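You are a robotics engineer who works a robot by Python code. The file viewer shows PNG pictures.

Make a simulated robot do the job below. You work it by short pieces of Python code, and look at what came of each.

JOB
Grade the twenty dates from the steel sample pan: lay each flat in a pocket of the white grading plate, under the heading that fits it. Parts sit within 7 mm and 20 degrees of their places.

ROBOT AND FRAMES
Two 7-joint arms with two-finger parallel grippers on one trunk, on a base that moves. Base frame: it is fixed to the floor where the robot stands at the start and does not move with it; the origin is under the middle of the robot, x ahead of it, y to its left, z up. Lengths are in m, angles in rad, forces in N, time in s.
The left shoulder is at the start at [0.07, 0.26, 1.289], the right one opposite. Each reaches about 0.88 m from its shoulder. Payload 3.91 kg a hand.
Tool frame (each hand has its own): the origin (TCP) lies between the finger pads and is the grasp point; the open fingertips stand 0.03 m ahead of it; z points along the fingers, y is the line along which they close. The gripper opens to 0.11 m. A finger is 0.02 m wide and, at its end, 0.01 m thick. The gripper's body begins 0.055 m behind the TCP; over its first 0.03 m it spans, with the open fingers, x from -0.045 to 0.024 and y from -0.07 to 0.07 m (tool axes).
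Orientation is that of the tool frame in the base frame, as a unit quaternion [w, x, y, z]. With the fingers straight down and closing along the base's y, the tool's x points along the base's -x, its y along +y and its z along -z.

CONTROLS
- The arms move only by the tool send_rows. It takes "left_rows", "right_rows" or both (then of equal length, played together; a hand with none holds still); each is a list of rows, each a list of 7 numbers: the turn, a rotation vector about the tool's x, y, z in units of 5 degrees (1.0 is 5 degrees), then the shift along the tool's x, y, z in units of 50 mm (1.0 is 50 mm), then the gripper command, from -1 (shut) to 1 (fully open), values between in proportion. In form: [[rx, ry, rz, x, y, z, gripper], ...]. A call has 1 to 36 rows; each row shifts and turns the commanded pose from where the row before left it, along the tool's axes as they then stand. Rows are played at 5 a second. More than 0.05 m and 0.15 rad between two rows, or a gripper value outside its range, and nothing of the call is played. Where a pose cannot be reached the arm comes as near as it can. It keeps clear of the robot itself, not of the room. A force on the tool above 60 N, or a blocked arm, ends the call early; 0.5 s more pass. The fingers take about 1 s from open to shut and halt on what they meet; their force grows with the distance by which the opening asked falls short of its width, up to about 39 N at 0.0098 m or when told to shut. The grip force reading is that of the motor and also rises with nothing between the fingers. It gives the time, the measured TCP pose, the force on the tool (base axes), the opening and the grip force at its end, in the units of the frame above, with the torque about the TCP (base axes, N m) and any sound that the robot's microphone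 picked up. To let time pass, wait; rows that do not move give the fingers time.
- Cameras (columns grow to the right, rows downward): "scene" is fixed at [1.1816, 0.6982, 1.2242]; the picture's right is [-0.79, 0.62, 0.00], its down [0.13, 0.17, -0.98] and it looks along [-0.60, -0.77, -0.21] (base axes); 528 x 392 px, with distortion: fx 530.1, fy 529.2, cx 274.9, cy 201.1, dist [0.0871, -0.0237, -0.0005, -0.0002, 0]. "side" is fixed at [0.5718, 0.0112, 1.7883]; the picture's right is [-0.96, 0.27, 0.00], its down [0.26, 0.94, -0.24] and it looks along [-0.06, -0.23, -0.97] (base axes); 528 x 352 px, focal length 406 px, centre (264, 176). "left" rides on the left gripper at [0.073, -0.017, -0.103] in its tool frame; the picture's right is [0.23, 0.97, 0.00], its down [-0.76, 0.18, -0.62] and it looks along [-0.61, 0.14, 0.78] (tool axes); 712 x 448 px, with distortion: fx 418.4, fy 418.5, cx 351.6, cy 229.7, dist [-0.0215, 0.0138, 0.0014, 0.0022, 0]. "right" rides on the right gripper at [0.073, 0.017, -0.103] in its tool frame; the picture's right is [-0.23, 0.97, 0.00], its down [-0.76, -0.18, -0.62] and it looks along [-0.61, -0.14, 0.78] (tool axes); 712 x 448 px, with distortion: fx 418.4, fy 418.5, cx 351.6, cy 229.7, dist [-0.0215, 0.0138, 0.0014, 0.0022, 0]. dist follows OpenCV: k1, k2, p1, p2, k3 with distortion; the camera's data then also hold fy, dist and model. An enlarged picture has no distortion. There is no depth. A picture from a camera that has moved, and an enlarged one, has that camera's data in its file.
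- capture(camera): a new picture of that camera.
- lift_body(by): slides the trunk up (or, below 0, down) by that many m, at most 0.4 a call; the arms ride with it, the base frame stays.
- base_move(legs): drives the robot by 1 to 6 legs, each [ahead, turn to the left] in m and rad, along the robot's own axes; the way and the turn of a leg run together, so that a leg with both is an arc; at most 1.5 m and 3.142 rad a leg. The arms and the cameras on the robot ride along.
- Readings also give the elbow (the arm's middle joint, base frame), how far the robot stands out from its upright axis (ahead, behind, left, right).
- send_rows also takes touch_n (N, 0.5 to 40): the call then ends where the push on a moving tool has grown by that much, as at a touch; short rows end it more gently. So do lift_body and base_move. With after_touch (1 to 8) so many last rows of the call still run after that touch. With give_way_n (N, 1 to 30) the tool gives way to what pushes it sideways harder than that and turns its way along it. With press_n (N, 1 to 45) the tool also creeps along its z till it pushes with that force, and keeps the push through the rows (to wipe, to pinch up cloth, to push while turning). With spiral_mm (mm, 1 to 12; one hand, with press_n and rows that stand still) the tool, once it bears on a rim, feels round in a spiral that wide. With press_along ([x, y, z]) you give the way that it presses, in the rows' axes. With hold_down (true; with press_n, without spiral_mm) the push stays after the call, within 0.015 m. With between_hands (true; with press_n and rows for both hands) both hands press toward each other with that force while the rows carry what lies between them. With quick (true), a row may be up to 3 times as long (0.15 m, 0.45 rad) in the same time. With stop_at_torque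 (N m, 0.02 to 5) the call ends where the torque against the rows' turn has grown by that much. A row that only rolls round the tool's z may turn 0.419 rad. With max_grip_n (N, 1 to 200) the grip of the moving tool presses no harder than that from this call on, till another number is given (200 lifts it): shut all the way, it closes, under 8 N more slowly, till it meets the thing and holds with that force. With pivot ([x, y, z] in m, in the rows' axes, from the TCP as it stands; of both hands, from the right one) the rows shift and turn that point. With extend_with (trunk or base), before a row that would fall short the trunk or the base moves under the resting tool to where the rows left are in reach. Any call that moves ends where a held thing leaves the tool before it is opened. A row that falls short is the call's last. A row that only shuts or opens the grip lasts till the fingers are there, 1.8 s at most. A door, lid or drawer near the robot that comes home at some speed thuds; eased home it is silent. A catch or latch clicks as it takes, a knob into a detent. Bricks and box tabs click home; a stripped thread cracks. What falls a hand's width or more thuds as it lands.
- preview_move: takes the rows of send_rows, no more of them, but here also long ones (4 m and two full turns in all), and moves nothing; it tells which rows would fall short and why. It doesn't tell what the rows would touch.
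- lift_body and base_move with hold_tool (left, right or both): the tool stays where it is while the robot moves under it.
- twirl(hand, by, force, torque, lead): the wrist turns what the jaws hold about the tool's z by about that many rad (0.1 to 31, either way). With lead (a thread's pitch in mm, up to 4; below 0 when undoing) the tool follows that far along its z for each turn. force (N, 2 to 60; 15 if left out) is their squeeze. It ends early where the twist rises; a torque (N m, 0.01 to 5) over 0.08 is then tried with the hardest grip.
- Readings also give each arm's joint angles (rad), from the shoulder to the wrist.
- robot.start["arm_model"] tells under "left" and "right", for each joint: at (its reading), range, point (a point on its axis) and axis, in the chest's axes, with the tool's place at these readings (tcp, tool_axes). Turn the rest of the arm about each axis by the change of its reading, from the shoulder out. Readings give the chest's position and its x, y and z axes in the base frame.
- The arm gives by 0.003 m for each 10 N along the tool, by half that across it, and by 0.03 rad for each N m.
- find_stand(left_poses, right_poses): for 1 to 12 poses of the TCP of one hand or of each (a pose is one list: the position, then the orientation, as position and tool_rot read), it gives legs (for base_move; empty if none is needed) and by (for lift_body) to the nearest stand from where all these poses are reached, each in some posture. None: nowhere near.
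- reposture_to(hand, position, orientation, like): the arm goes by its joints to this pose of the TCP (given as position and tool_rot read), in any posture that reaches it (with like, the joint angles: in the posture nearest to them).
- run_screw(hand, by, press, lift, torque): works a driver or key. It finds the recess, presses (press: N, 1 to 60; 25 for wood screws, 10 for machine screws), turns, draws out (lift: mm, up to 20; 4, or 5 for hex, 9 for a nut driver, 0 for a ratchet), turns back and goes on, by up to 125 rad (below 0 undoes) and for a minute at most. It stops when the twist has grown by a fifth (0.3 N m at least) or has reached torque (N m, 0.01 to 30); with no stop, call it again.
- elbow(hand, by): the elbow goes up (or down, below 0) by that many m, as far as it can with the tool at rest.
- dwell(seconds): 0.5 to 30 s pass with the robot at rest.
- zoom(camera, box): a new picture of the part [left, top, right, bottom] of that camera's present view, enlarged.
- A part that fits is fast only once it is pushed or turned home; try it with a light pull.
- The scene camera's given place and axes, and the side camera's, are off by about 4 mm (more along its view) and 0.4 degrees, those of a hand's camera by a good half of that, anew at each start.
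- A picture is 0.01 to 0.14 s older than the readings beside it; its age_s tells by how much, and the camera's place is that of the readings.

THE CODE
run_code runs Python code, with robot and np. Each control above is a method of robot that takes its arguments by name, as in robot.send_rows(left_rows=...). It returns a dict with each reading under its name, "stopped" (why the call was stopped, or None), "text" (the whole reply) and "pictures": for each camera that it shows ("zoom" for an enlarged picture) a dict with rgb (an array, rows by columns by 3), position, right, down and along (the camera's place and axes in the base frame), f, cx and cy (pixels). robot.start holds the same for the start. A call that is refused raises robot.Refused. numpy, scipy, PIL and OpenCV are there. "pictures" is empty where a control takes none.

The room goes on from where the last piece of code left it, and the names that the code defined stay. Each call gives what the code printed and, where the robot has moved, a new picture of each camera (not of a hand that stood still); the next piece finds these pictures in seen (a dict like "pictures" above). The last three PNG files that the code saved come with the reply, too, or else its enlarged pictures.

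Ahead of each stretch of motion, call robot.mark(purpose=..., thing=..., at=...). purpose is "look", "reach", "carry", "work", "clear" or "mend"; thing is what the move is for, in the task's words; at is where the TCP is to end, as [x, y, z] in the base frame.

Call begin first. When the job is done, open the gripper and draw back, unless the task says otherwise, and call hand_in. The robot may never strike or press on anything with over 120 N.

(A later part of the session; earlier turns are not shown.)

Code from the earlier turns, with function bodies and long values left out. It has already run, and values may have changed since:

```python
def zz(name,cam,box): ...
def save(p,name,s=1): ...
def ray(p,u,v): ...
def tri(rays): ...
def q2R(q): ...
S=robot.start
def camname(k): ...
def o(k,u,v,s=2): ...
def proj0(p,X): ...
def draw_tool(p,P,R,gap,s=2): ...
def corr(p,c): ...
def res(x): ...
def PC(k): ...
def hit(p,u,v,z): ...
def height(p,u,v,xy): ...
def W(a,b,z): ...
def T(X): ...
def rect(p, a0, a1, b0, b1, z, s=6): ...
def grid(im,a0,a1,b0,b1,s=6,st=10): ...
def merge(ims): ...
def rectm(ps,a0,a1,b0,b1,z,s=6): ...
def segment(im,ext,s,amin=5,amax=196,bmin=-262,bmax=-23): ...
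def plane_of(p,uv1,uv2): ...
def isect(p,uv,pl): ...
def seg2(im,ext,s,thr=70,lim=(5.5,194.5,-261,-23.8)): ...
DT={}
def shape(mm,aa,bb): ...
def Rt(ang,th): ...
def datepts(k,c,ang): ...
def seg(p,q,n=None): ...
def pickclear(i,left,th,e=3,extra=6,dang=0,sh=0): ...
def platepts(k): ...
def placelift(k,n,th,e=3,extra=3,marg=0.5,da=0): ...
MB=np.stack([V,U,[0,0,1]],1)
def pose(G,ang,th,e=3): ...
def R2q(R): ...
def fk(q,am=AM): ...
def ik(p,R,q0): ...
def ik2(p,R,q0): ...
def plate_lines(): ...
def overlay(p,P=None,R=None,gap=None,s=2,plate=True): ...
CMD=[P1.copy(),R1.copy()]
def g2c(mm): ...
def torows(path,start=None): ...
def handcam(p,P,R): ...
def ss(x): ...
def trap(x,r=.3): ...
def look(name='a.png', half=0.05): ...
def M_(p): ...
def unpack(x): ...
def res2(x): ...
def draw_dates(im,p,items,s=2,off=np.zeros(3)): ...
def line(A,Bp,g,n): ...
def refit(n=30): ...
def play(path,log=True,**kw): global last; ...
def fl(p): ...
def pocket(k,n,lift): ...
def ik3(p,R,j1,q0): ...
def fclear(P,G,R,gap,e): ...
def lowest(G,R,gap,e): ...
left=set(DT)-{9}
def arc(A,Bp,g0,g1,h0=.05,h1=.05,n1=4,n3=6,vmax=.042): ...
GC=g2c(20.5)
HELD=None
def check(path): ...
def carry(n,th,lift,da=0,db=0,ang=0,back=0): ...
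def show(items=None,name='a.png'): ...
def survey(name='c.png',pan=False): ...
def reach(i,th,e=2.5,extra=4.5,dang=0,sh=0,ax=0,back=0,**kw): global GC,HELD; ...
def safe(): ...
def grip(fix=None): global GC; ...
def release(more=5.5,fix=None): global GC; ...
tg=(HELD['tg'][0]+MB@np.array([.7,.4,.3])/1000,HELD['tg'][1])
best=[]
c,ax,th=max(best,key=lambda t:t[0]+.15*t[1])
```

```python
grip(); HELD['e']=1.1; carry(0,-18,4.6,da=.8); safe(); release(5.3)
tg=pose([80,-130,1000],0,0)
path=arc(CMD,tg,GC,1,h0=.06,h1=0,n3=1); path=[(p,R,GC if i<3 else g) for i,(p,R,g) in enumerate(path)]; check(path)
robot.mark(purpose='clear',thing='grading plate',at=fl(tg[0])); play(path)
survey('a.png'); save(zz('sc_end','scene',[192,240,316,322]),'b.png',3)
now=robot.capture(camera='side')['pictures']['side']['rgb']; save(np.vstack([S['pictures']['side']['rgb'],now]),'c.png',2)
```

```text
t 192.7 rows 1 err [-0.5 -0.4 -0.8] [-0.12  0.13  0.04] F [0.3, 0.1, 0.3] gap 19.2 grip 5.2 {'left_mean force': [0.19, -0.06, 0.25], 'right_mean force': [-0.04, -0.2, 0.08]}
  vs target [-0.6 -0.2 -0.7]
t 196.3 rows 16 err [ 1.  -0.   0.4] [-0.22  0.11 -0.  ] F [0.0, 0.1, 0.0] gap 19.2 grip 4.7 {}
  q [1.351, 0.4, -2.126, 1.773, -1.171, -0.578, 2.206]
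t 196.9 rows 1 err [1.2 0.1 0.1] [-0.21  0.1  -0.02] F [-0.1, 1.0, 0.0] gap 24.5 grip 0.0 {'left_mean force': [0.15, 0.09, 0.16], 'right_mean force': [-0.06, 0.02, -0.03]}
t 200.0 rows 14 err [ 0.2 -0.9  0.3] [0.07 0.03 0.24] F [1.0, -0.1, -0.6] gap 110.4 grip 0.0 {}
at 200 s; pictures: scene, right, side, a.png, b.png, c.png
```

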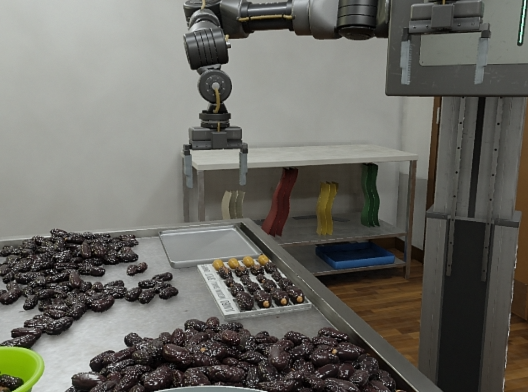

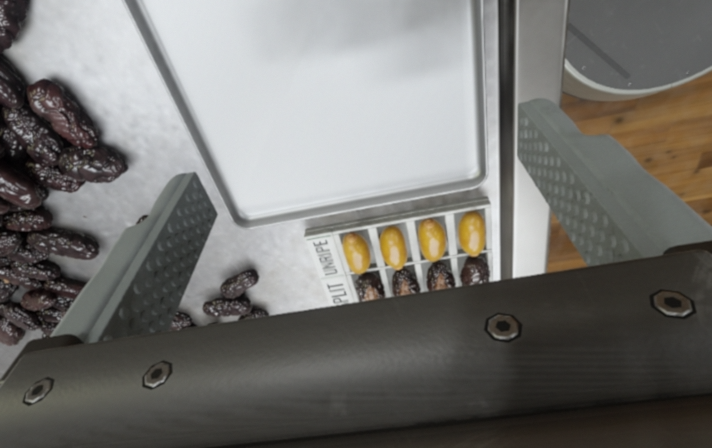

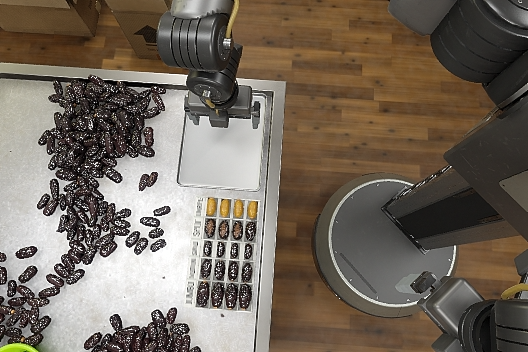

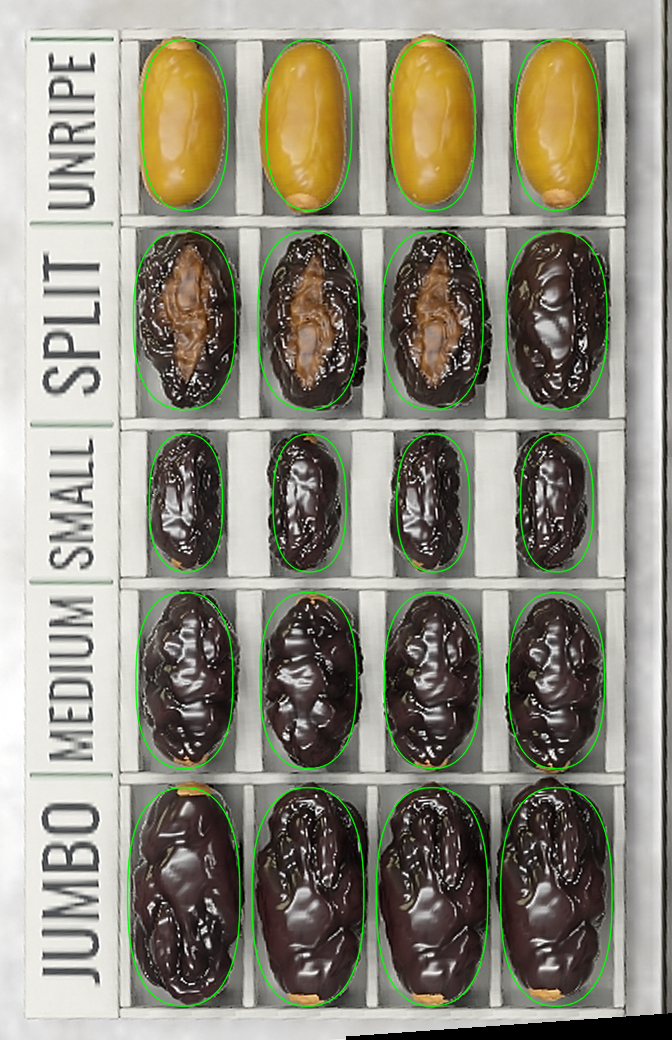

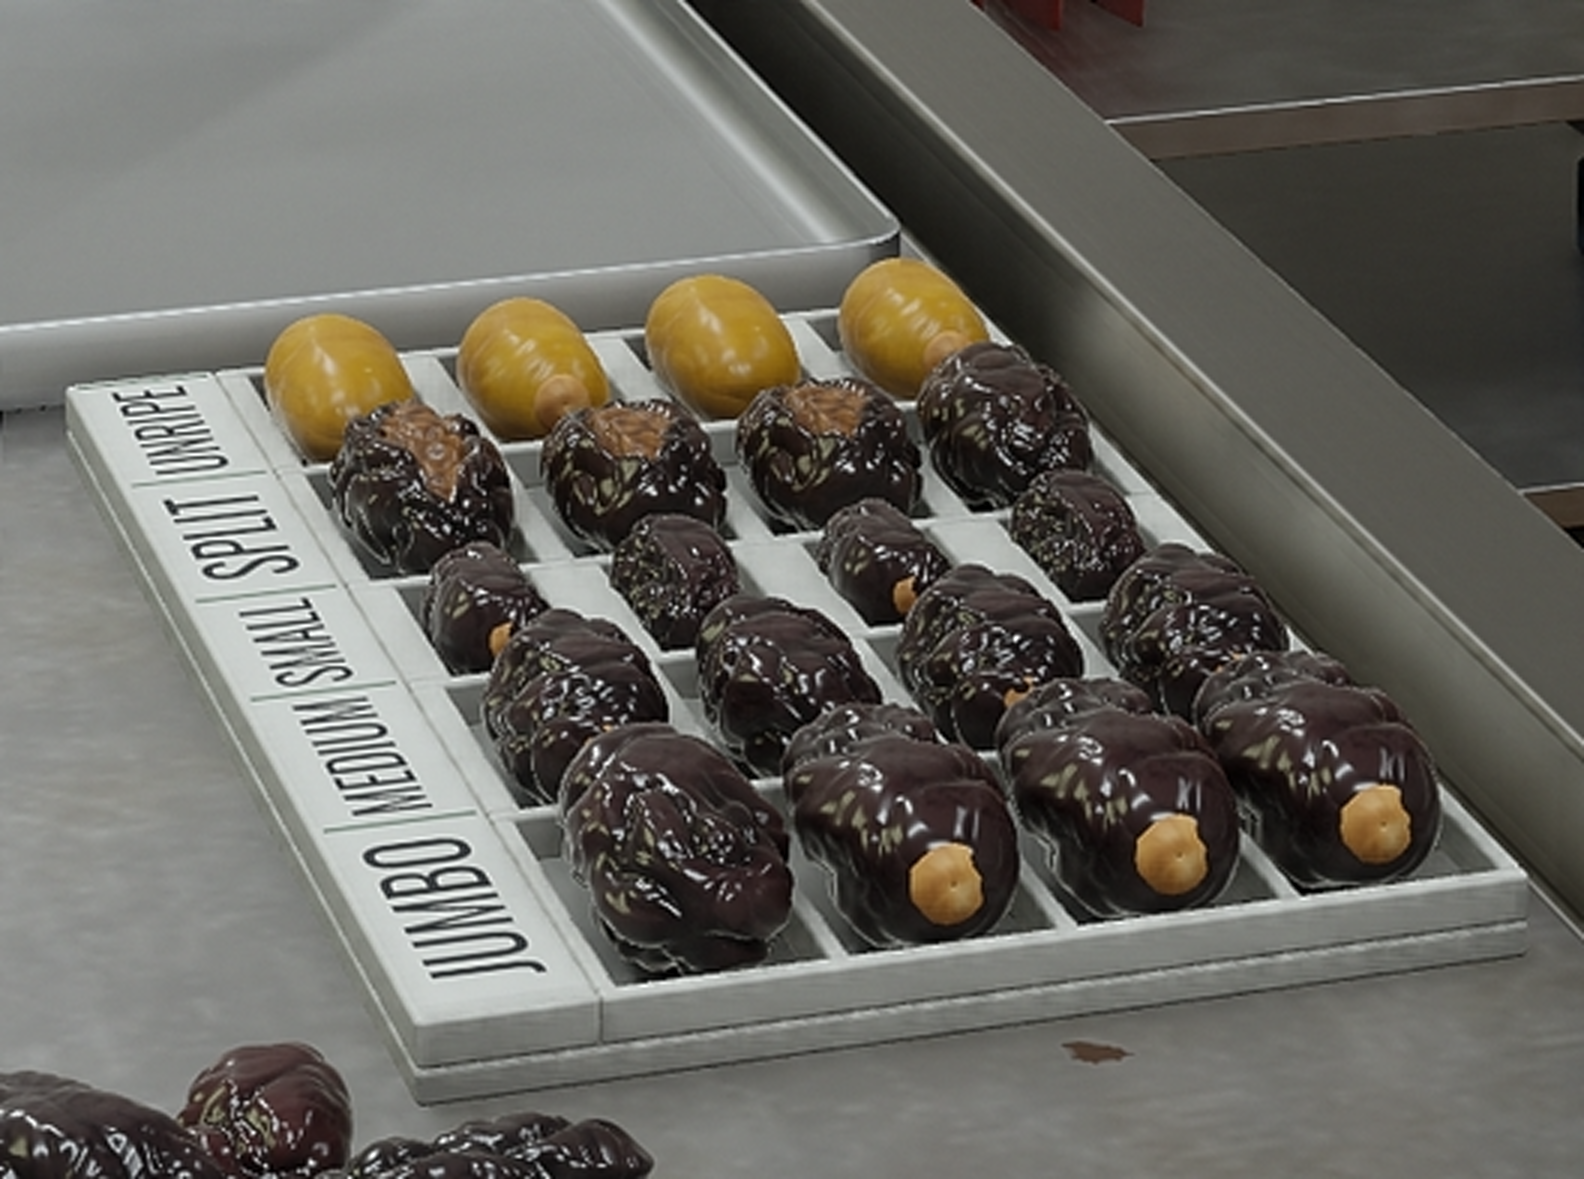

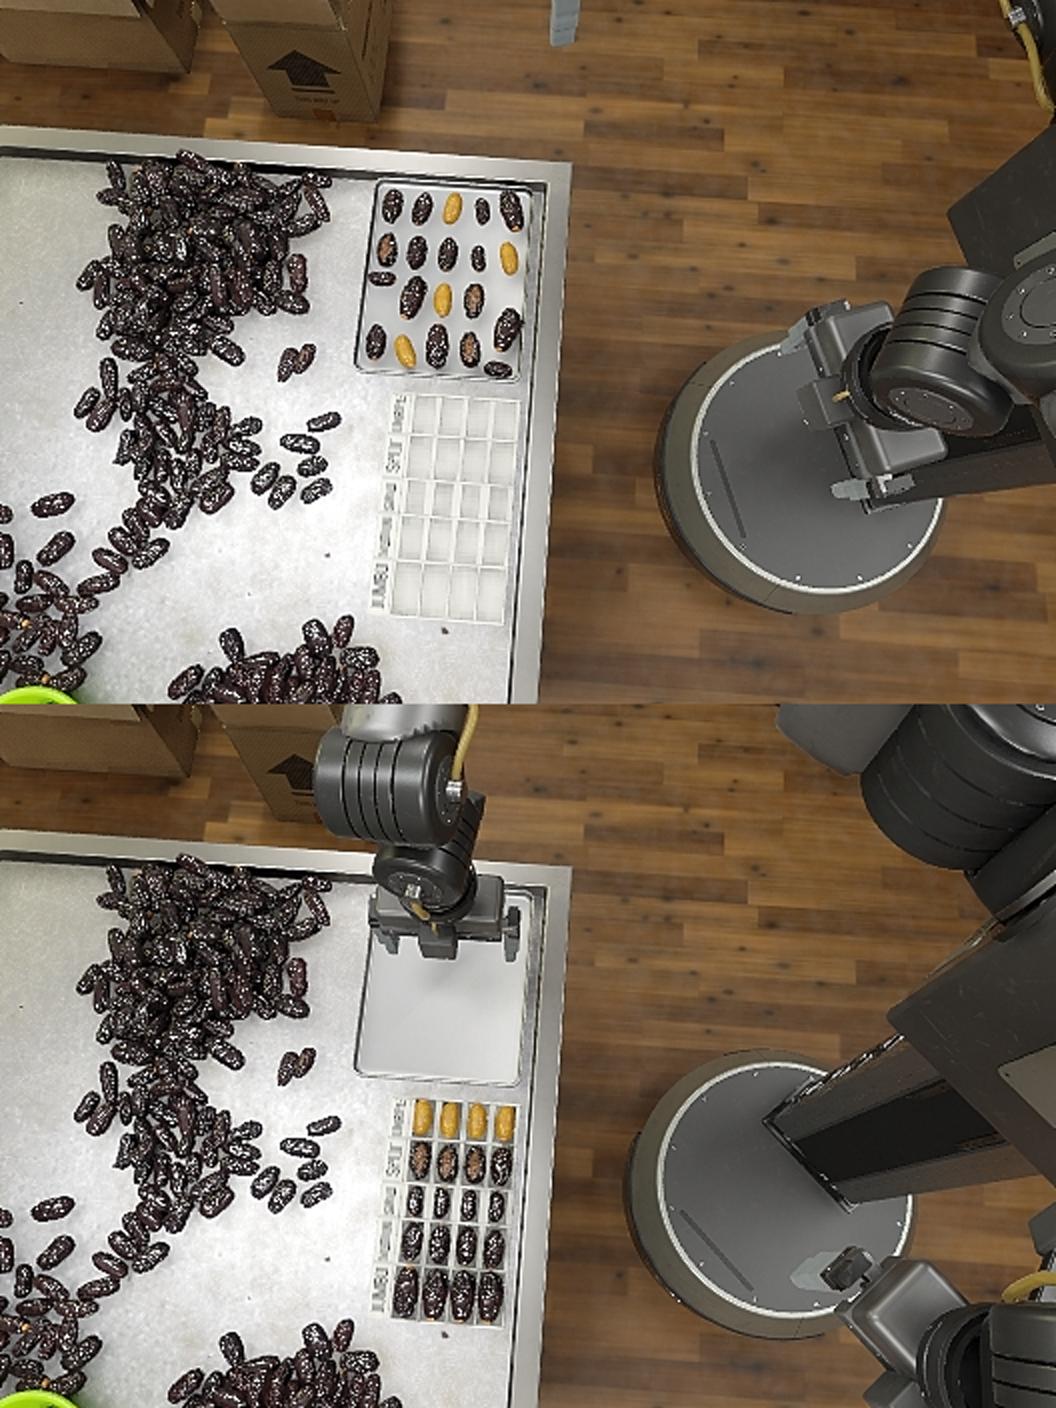

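Request:
hand_in()

```text
Handed in.
```

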